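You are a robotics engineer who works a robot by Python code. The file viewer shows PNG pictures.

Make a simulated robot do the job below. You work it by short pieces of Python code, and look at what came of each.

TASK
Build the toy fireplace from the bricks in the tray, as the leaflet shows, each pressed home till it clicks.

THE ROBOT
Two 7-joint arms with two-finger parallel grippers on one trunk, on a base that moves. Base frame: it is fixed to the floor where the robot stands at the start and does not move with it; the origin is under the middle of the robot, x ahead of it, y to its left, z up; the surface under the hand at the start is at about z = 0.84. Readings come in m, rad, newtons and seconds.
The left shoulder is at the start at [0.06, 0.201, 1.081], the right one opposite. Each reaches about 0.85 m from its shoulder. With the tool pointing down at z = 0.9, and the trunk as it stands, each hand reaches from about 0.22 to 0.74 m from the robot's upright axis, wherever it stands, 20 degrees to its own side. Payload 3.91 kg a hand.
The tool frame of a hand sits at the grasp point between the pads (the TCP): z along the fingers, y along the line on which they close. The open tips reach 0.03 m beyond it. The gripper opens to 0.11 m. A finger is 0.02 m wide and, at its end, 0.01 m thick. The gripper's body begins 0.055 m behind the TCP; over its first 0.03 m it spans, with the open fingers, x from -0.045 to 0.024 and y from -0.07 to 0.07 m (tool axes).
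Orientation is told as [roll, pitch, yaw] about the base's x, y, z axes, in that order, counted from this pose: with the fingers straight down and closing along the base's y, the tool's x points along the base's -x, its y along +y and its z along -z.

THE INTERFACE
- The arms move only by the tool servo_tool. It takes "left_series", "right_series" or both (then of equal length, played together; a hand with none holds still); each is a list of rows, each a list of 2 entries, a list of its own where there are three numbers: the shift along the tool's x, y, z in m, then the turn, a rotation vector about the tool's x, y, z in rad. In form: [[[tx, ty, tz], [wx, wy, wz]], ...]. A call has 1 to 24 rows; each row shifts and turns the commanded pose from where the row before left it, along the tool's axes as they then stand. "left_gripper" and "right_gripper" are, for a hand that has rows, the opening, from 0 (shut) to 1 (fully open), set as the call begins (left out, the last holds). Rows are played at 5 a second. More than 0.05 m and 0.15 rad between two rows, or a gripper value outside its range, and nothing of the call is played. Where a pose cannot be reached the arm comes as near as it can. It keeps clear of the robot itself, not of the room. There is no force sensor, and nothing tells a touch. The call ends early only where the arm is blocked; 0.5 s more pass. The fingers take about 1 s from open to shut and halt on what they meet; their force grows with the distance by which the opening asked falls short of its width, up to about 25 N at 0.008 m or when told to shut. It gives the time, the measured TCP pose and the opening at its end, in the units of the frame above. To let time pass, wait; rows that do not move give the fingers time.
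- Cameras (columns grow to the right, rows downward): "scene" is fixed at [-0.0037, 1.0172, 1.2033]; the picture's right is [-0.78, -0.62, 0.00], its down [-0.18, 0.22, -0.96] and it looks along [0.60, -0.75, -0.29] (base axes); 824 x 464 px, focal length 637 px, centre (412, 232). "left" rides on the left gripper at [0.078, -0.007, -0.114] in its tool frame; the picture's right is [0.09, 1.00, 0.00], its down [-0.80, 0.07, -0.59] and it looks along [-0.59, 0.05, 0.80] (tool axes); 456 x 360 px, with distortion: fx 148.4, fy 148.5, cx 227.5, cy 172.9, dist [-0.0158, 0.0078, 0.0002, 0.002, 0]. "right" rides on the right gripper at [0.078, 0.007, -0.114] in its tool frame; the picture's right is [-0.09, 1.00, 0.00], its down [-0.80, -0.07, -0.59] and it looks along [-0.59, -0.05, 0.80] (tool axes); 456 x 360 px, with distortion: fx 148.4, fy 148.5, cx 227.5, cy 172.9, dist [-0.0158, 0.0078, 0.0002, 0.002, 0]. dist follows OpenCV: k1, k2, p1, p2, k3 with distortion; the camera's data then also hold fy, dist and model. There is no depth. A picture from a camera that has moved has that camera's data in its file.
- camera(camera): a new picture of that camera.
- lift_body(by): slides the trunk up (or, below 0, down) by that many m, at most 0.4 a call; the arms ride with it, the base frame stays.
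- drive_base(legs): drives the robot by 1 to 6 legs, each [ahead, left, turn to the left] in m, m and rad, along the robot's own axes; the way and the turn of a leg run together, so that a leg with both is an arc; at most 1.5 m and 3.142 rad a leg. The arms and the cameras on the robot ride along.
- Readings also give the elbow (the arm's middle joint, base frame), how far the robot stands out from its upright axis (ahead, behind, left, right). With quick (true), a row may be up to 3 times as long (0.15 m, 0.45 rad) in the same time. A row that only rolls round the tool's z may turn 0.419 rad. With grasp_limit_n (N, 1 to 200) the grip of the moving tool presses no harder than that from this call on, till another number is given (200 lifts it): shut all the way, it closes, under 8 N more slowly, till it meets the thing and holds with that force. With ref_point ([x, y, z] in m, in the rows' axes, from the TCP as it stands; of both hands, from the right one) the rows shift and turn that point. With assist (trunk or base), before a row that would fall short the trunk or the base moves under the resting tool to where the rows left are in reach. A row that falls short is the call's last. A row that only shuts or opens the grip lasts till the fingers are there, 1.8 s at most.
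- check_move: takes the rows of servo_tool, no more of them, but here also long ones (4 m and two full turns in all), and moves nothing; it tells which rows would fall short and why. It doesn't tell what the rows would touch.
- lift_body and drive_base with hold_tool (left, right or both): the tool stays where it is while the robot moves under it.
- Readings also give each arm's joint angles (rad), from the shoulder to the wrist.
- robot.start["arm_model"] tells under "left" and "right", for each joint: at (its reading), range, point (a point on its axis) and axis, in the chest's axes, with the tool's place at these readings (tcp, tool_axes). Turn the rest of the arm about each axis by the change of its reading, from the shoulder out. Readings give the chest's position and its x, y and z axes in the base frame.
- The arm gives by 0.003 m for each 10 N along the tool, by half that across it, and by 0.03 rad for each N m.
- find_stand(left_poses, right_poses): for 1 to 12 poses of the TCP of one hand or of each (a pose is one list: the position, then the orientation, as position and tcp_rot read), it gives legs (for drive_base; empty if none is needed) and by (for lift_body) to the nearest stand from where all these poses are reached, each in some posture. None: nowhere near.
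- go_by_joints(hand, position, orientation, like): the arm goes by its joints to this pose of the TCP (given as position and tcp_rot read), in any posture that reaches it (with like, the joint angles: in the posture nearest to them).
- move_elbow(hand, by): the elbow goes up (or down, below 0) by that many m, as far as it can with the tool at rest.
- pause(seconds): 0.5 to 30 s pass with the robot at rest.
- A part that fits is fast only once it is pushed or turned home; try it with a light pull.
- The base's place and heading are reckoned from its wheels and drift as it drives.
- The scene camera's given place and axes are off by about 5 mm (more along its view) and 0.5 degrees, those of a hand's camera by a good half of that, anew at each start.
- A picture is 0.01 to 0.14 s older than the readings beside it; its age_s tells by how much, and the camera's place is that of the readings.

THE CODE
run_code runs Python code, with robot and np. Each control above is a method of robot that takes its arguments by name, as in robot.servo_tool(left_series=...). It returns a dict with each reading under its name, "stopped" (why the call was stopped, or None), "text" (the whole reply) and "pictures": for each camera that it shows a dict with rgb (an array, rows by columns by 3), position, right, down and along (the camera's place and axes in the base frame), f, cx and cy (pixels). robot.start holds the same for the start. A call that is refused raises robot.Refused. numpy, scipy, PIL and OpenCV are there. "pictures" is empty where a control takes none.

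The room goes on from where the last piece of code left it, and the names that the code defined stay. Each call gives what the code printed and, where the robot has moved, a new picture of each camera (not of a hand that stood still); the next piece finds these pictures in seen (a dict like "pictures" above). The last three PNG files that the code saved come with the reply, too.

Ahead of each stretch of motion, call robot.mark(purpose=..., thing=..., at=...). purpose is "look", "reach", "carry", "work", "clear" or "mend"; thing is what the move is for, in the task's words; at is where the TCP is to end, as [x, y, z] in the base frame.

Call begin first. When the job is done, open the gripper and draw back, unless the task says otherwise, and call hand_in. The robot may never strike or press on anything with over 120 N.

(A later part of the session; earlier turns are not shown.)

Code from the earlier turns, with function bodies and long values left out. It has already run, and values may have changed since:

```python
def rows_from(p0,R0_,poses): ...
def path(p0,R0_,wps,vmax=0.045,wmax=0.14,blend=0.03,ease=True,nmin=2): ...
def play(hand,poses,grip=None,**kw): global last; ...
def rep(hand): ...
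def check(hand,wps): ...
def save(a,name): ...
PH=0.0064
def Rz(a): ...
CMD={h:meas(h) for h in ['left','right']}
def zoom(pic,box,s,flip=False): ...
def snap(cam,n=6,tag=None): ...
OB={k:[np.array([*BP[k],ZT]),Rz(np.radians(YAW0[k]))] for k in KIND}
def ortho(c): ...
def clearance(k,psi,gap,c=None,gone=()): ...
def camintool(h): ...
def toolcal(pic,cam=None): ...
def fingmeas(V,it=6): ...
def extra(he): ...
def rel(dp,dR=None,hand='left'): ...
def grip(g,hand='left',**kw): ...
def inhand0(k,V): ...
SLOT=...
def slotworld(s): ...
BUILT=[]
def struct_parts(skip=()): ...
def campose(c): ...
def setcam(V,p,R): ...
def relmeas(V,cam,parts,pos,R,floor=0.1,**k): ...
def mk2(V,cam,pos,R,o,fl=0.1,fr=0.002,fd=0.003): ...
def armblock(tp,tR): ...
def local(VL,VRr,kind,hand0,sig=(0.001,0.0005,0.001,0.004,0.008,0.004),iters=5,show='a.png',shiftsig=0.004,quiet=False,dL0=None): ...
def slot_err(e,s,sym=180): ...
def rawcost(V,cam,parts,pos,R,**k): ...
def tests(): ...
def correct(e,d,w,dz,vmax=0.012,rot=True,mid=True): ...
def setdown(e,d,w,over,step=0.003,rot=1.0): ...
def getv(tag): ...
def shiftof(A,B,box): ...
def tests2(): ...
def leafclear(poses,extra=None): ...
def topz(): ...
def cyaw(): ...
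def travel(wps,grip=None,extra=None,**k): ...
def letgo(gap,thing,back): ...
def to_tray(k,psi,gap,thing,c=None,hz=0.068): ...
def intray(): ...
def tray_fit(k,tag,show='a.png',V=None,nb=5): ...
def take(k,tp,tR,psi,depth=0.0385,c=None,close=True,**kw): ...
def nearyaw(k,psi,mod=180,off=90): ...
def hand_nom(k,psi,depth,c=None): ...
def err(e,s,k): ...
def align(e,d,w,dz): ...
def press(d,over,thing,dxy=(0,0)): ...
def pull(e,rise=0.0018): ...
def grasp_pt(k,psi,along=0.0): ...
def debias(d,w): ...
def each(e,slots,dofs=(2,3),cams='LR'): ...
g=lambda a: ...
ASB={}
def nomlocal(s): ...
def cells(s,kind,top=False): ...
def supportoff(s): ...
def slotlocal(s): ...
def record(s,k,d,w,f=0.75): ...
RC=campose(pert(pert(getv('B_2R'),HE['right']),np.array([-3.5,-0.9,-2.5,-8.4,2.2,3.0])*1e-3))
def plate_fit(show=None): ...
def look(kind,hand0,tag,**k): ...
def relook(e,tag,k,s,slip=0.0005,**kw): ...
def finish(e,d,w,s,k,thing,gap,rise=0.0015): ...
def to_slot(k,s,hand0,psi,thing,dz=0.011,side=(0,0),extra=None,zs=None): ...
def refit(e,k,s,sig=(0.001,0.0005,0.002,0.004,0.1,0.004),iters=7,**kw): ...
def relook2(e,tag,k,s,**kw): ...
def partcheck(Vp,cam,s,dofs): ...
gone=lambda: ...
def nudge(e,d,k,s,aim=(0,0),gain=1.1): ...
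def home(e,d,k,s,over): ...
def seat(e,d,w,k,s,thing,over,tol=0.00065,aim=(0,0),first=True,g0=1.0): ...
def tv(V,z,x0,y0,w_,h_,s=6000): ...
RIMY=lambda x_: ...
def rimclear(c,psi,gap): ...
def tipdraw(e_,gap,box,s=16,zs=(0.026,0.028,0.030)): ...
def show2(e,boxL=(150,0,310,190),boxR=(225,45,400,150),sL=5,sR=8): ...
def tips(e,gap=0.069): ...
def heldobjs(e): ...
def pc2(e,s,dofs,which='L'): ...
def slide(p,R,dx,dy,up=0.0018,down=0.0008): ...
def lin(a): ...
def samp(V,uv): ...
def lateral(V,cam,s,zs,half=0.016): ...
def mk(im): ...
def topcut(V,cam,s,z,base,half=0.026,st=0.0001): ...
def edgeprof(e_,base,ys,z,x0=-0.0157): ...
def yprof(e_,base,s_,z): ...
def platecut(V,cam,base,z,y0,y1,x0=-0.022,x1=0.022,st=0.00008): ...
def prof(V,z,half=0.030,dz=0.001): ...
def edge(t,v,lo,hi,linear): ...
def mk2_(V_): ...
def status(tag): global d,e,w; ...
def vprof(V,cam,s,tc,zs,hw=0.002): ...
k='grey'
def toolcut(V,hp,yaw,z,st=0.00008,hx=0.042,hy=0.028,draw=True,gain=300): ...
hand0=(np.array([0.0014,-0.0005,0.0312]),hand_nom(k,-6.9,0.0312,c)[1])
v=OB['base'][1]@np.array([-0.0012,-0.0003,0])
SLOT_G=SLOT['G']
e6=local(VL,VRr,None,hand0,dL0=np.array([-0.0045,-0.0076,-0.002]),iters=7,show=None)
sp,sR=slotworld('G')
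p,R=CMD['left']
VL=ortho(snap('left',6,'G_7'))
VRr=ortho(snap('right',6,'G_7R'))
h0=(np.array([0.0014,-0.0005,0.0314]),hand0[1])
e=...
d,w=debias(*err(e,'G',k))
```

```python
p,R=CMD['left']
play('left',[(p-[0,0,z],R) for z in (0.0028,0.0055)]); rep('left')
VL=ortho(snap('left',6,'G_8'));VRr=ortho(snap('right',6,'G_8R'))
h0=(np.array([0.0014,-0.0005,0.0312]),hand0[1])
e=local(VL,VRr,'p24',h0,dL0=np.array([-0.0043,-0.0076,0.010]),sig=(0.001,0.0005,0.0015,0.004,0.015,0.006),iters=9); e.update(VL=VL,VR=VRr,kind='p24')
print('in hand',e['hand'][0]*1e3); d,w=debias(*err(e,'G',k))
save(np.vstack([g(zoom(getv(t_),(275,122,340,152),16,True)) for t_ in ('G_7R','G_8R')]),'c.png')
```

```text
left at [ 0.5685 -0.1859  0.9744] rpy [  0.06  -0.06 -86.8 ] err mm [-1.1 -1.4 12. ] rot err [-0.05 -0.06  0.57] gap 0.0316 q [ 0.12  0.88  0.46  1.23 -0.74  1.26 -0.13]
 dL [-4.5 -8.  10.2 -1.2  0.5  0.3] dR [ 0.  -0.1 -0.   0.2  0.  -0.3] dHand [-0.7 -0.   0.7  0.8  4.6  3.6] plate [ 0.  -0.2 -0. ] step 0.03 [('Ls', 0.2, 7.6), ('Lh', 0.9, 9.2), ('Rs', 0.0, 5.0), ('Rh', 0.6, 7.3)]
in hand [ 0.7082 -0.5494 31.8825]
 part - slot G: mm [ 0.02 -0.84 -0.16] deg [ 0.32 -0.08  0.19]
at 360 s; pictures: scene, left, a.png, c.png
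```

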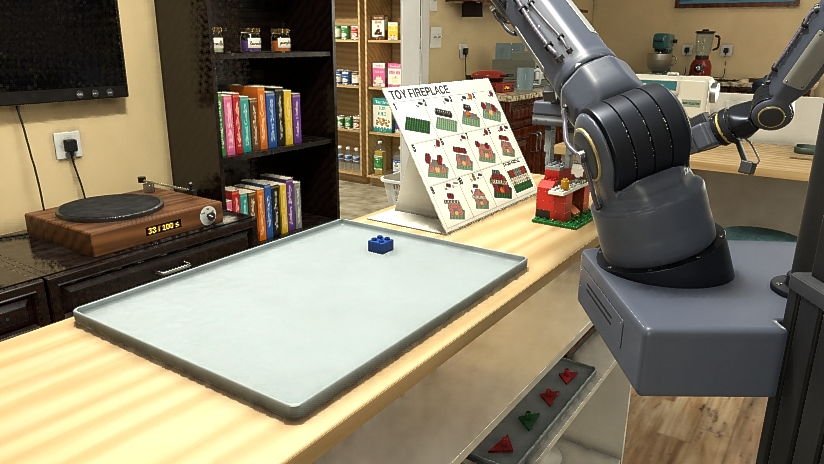

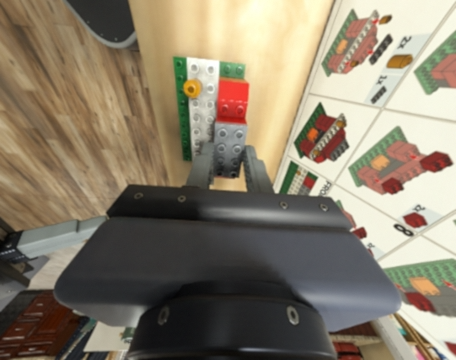

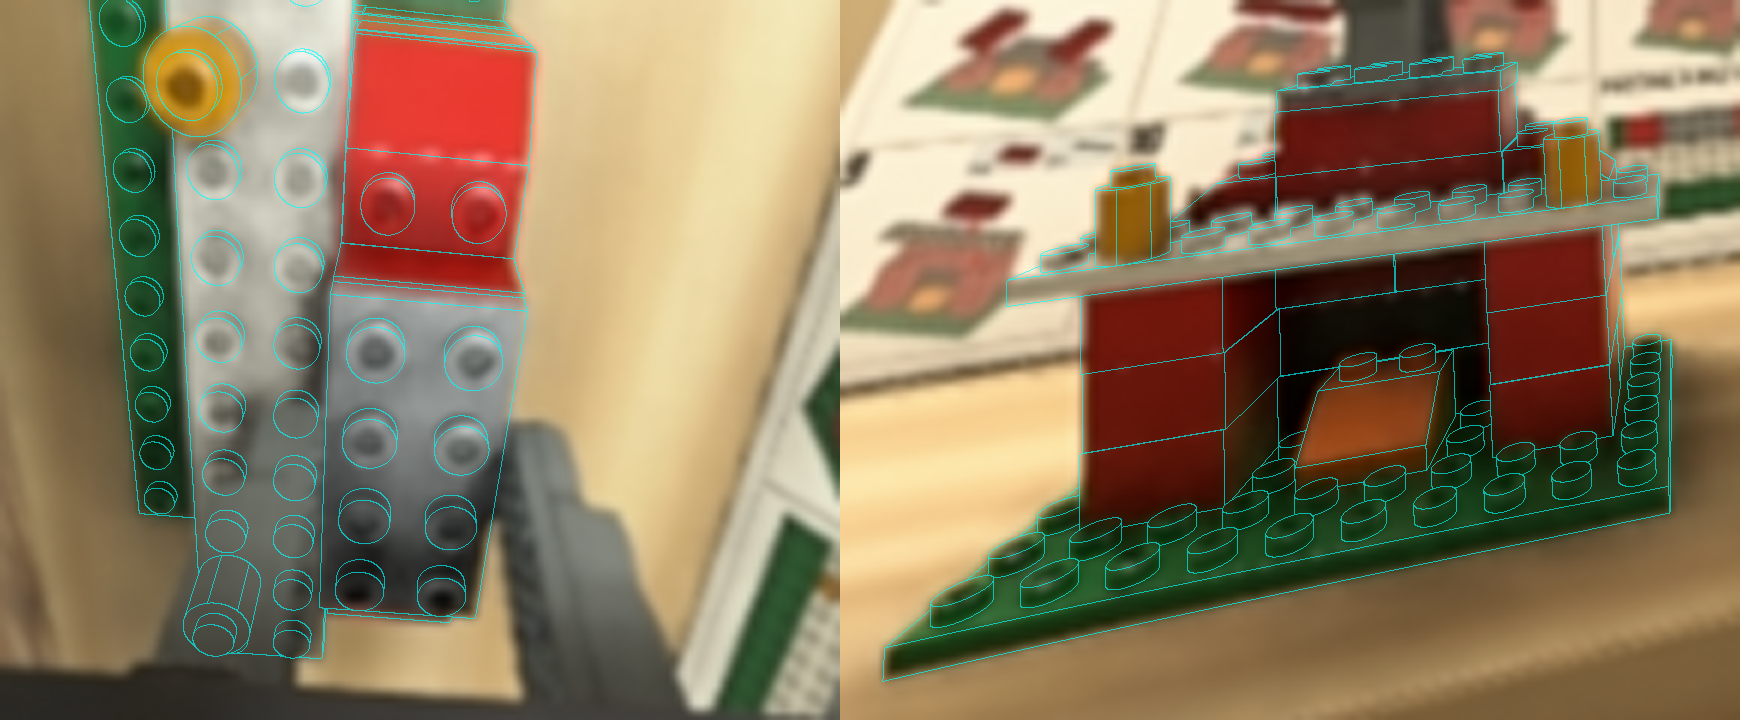

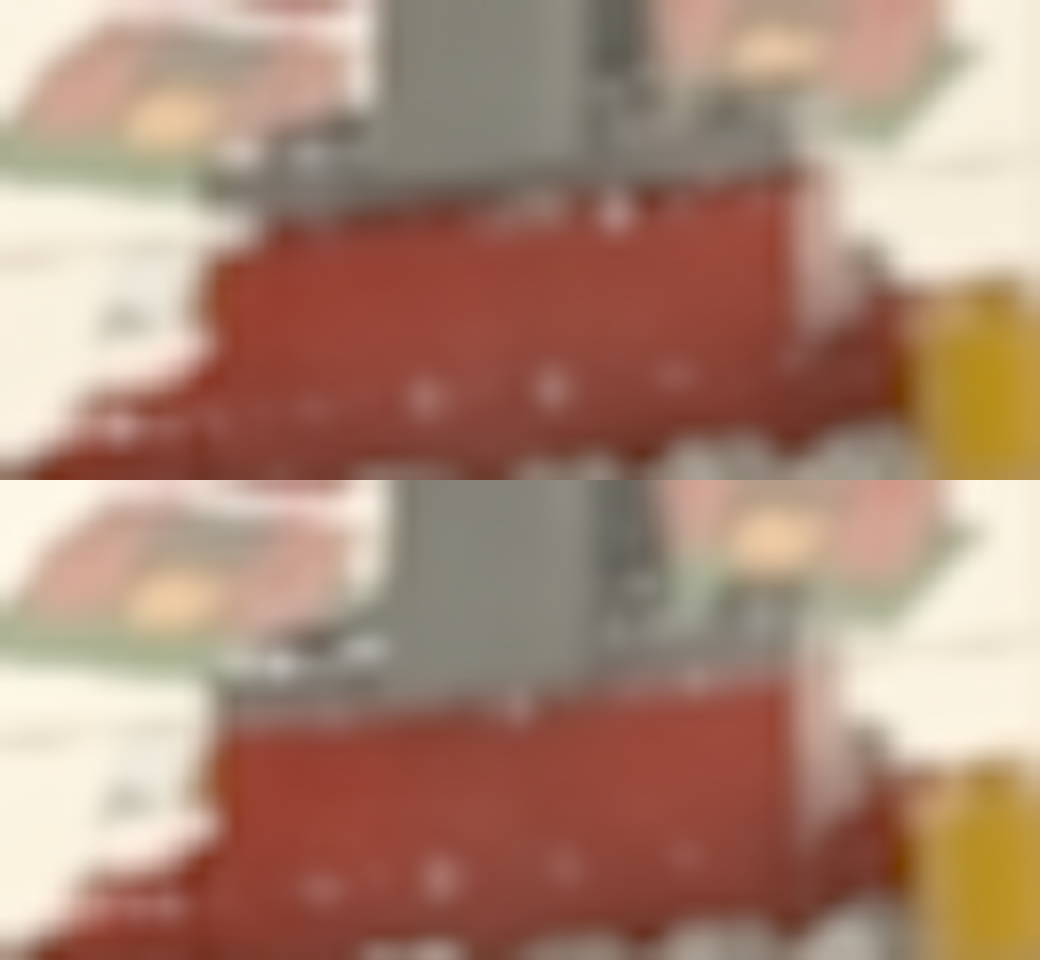

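```python
rz,pz,mv=pull(e,0.002); print(rz,pz,mv)
A=e['VR']; B=getv('pullR')
print('base', shiftof(A,B,(262,45,396,75)),'chimney',shiftof(A,B,(285,118,335,140)),'leaflet',shiftof(A,B,(365,125,398,150)))
save(np.vstack([g(zoom(V_,(275,122,340,152),16,True)) for V_ in (A,B)]),'c.png')
```

```text
left at [ 0.5696 -0.1869  0.9763] rpy [  0.06   0.06 -86.8 ] err mm [-0.  -2.4 -0.6] rot err [ 0.06 -0.05  0.57] gap 0.0309 q [ 0.12  0.87  0.46  1.24 -0.73  1.26 -0.13]
 PULL: hand rose 1.9 mm; plate rose 1.9 mm (right cam); plate moved against hand [ 0.03 -0.01  0.14]
0.0018999999999999018 0.0018977165571014698 0.00014712862219980565
base [1.25 0.78] chimney [0.71 1.04] leaflet [ 0.58 -0.05]
at 361 s; pictures: scene, c.png
```

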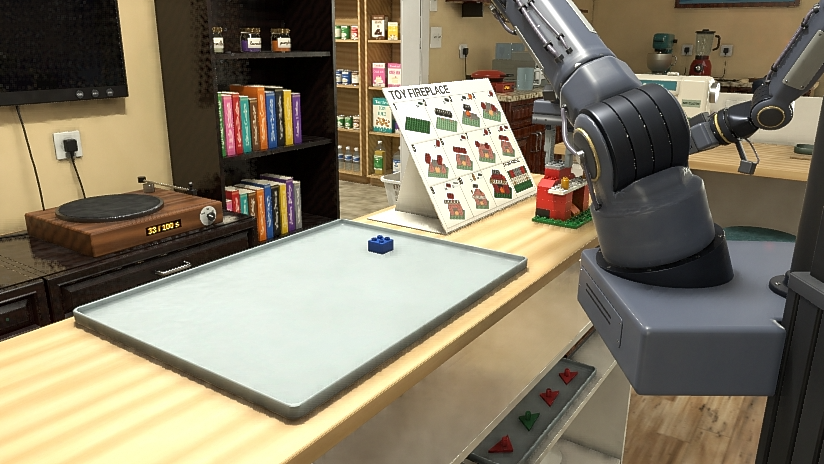

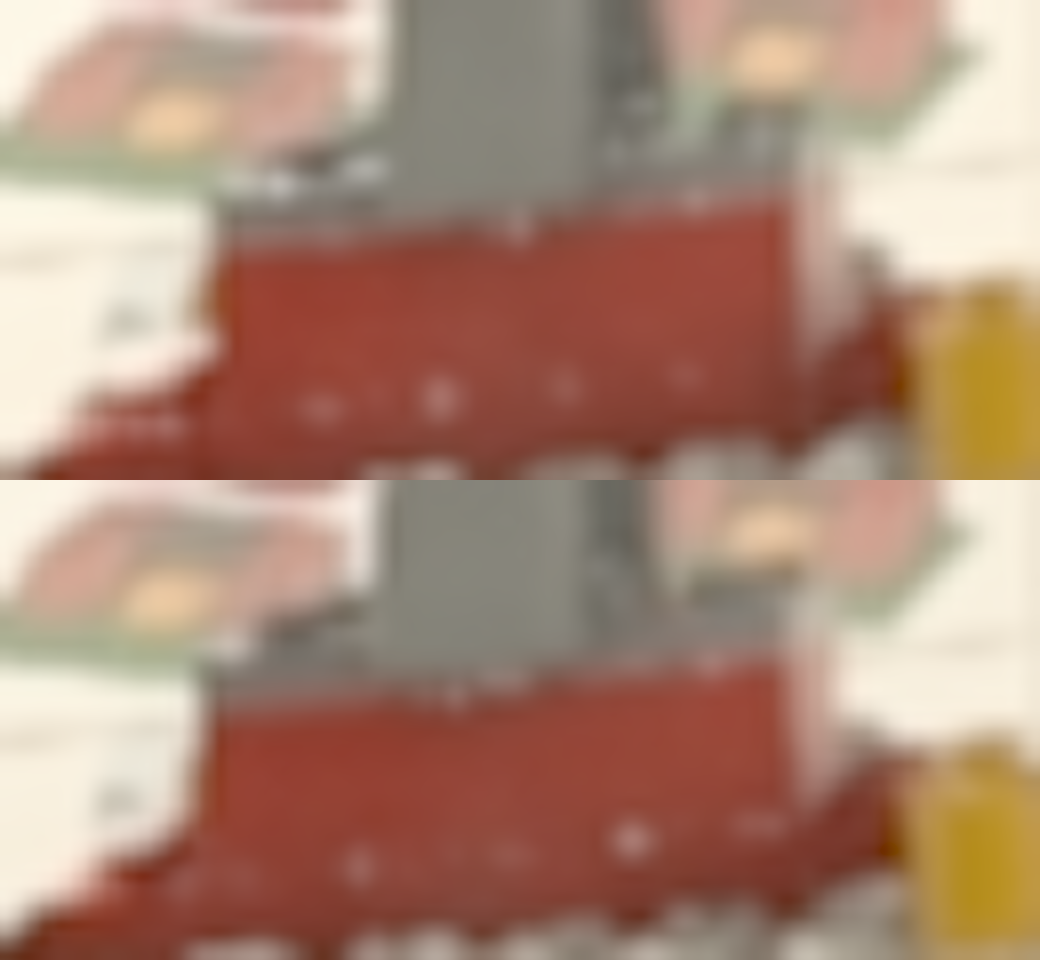

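```python
record('G',k,d*[1,0.3,1],w); letgo(0.045,'grey 2x4 plate',0.002)
p,R=CMD['left']; end=np.array([0.48,-0.07,1.06])
wps=[(p+[0,0,0.055],R),(end,R)]
poses=path(p,R,wps,blend=0.025); print(len(poses),leafclear(poses),check('left',wps)['text'])
robot.mark(purpose='clear',thing='toy fireplace',at=end.tolist())
rows=rows_from(p,R,poses)
r=robot.servo_tool(left_series=rows,right_series=[[[0,0,0],[0,0,0]]]*len(rows),left_gripper=0.7,right_gripper=0.7)
CMD['left']=poses[-1]; print(r['text'][:900])
Vp=ortho(snap('right',12,'final')); cam=setcam(Vp,*RC)
save(g(zoom(Vp,(235,30,400,165),8,True)),'a.png')
S=snap('scene',6); save(zoom(S,(505,140,625,240),9),'b.png')
```

```text
as built G [ 0.6  -0.12  4.45]
left at [ 0.5703 -0.186   0.9746] rpy [  0.06   0.06 -86.8 ] err mm [ 0.7 -1.5 -0.3] rot err [ 0.06 -0.05  0.57] gap 0.0447 q [ 0.12  0.87  0.46  1.24 -0.73  1.26 -0.13]
every row is in reach
6 0.10243576742292791 every row is in reach
t: 364.0
left_position: [0.4779, -0.0734, 1.0598]
left_tcp_rot: [0.001, -0.001, -1.515]
left_finger_gap: 0.077
left_joint angles: [0.187, 0.396, 0.564, 1.749, -0.571, 1.241, -0.031]
left_elbow: [0.4502, 0.2256, 1.3674]
right_position: [0.3872, -0.3158, 0.9768]
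right_tcp_rot: [0.005, -1.011, -0.13]
right_finger_gap: 0.0766
right_joint angles: [-0.332, 0.721, -0.349, 1.892, -1.154, -0.553, 0.562]
right_elbow: [0.0761, -0.1863, 1.3432]
left joints allow a turn about the tool's z of: [3.491, -3.316]
right joints allow a turn about the tool's z of: [6.109, -4.712]
trunk travel left (down, up): [-0.525, 0.065]
robot x, y, heading: [0.071, 0.1613, -0.894]
stands out: [0.622, 0.287, 0.407, 0.291]
chest position: [0.0754, 0.1598, 1.0812]
chest axes: [[0.6286, -0.7777, -0.0019], [0.7777, 0.6286, -0.0003], [0.0014, -0.0013, 1.0]]
at 364 s; pictures: scene, right, left, a.png, b.png
```

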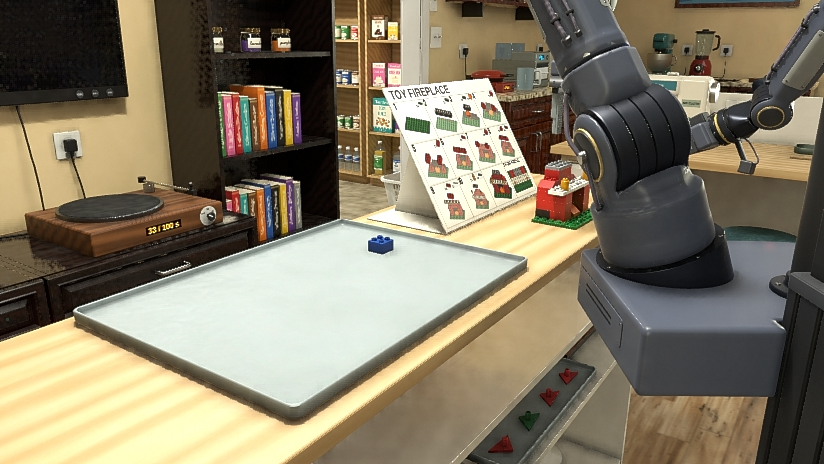

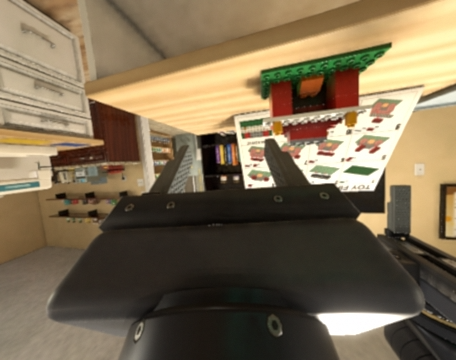

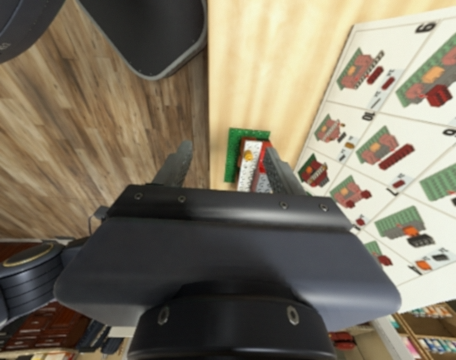

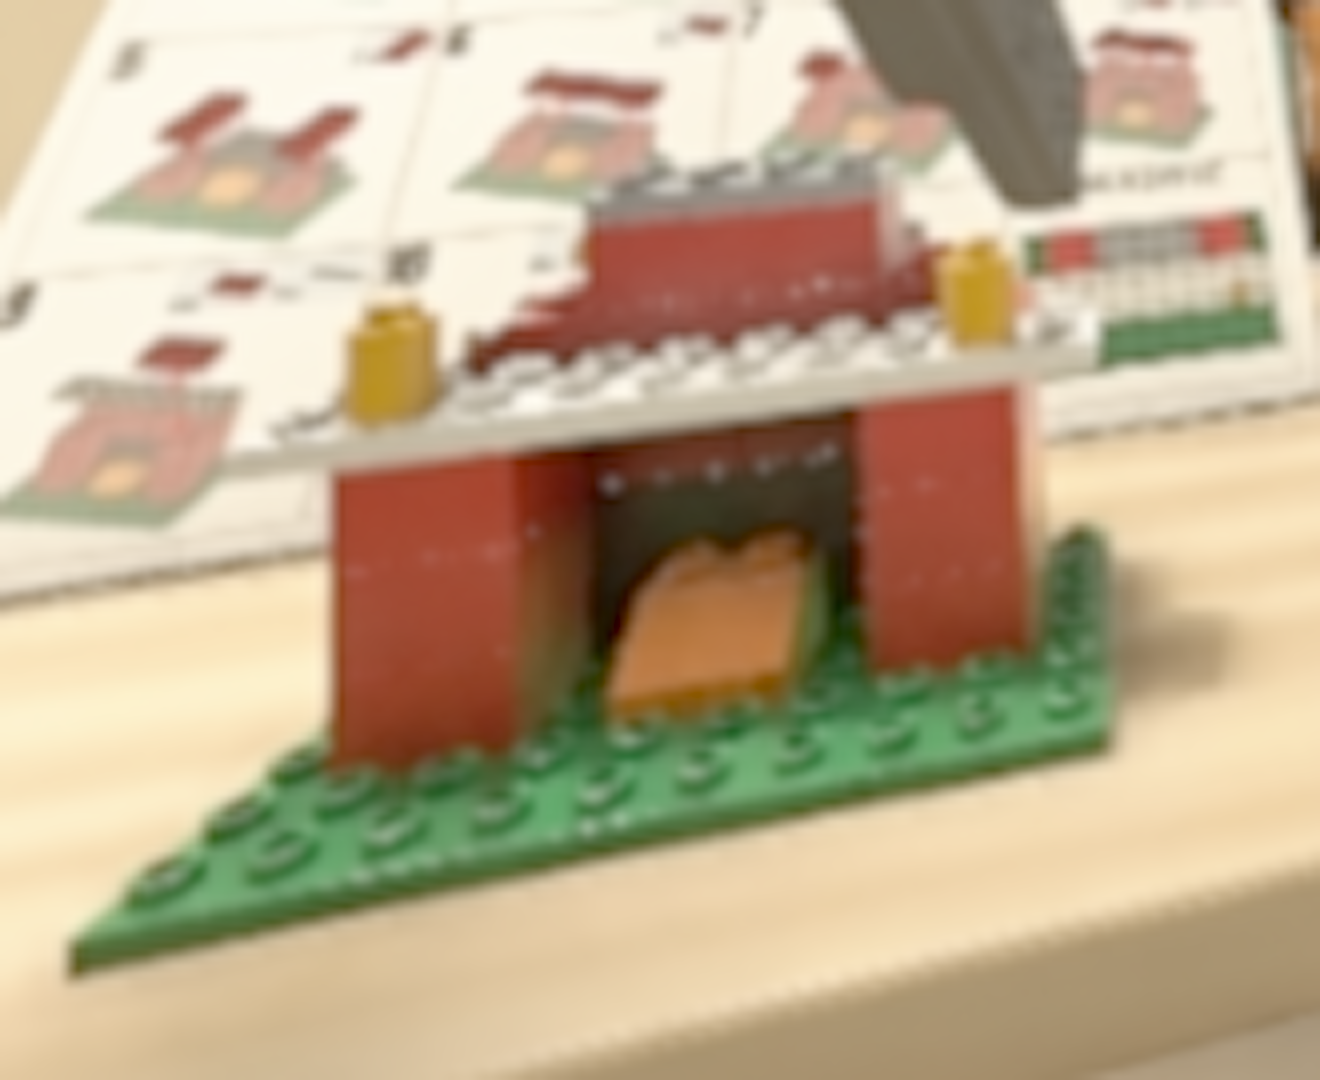

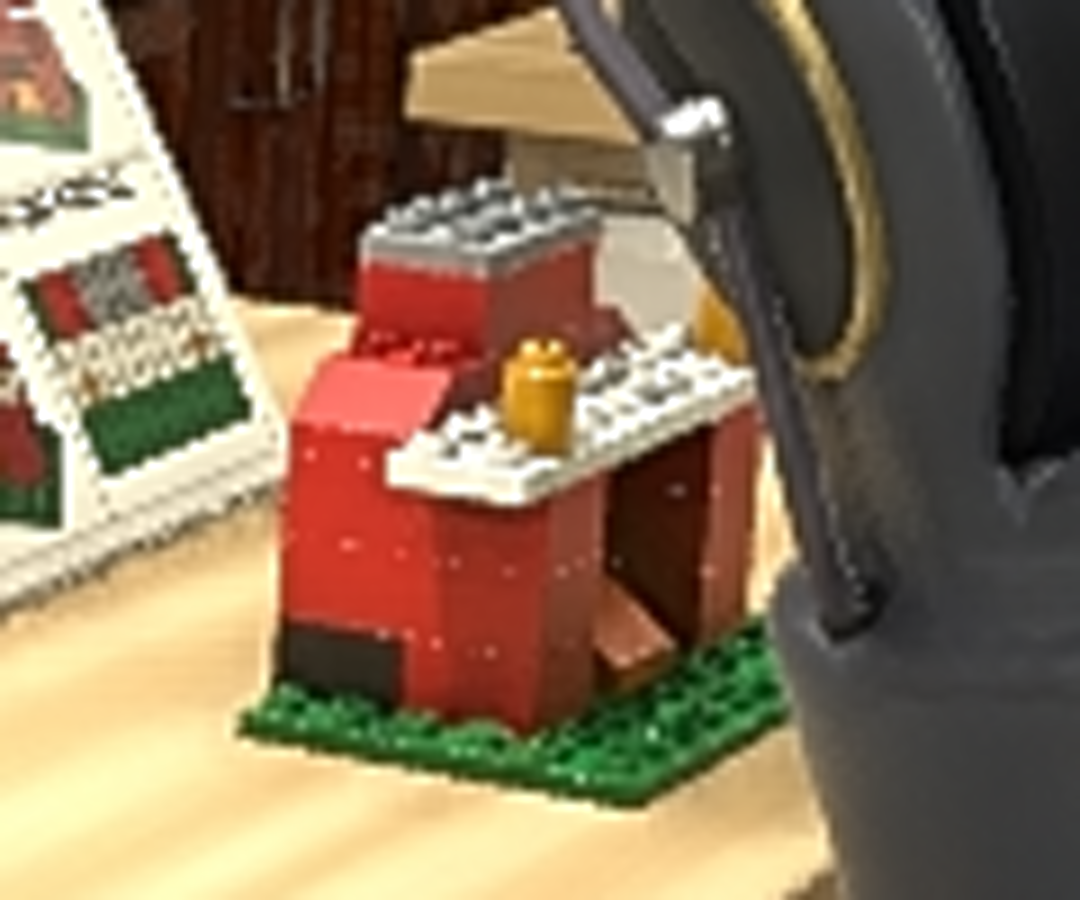

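```python
Vp,cam=plate_fit()
for s_ in ('O','P1','P2','Q1','Q2','P3','P4','MP','Y1','Y2','M1','S1','M2','G'):
    try: partcheck(Vp,cam,s_,(2,))
    except Exception as ex: print(s_,ex)
print(len(BUILT),[b[0] for b in BUILT])
```

```text
plate [ 0.534  -0.1924  0.8396] 3.15 moved [1.5 0.1 0. ] 6.6
 check O [0.   0.   0.69] [0. 0. 0.] 4.3
 check P1 [ 0.    0.   -0.96] [0. 0. 0.] 3.4
 check P2 [0.   0.   0.65] [0. 0. 0.] 4.0
 check Q1 [0.   0.   0.76] [0. 0. 0.] 2.6
 check Q2 [ 0.    0.   -0.06] [0. 0. 0.] 3.1
 check P3 [0.   0.   0.21] [0. 0. 0.] 3.3
 check P4 [ 0.  0. -0.] [0. 0. 0.] 3.9
 check MP [0.   0.   0.43] [0. 0. 0.] 8.0
 check Y1 [0.   0.   0.46] [0. 0. 0.] 7.3
 check Y2 [0.   0.   0.55] [0. 0. 0.] 8.8
 check M1 [0.   0.   0.94] [0. 0. 0.] 6.5
 check S1 [ 0.    0.   -0.95] [0. 0. 0.] 10.6
 check M2 [0.   0.   0.16] [0. 0. 0.] 3.2
 check G [0.  0.  0.4] [0. 0. 0.] 8.3
20 ['A', 'B', 'C', 'O', 'P1', 'P2', 'Q1', 'Q2', 'W1', 'W2', 'P3', 'P4', 'M1', 'S1', 'S2', 'M2', 'MP', 'Y2', 'Y1', 'G']
at 364 s; pictures: none, as the robot has not moved
```

Request:
hand_in()

```text
Handed in.
```

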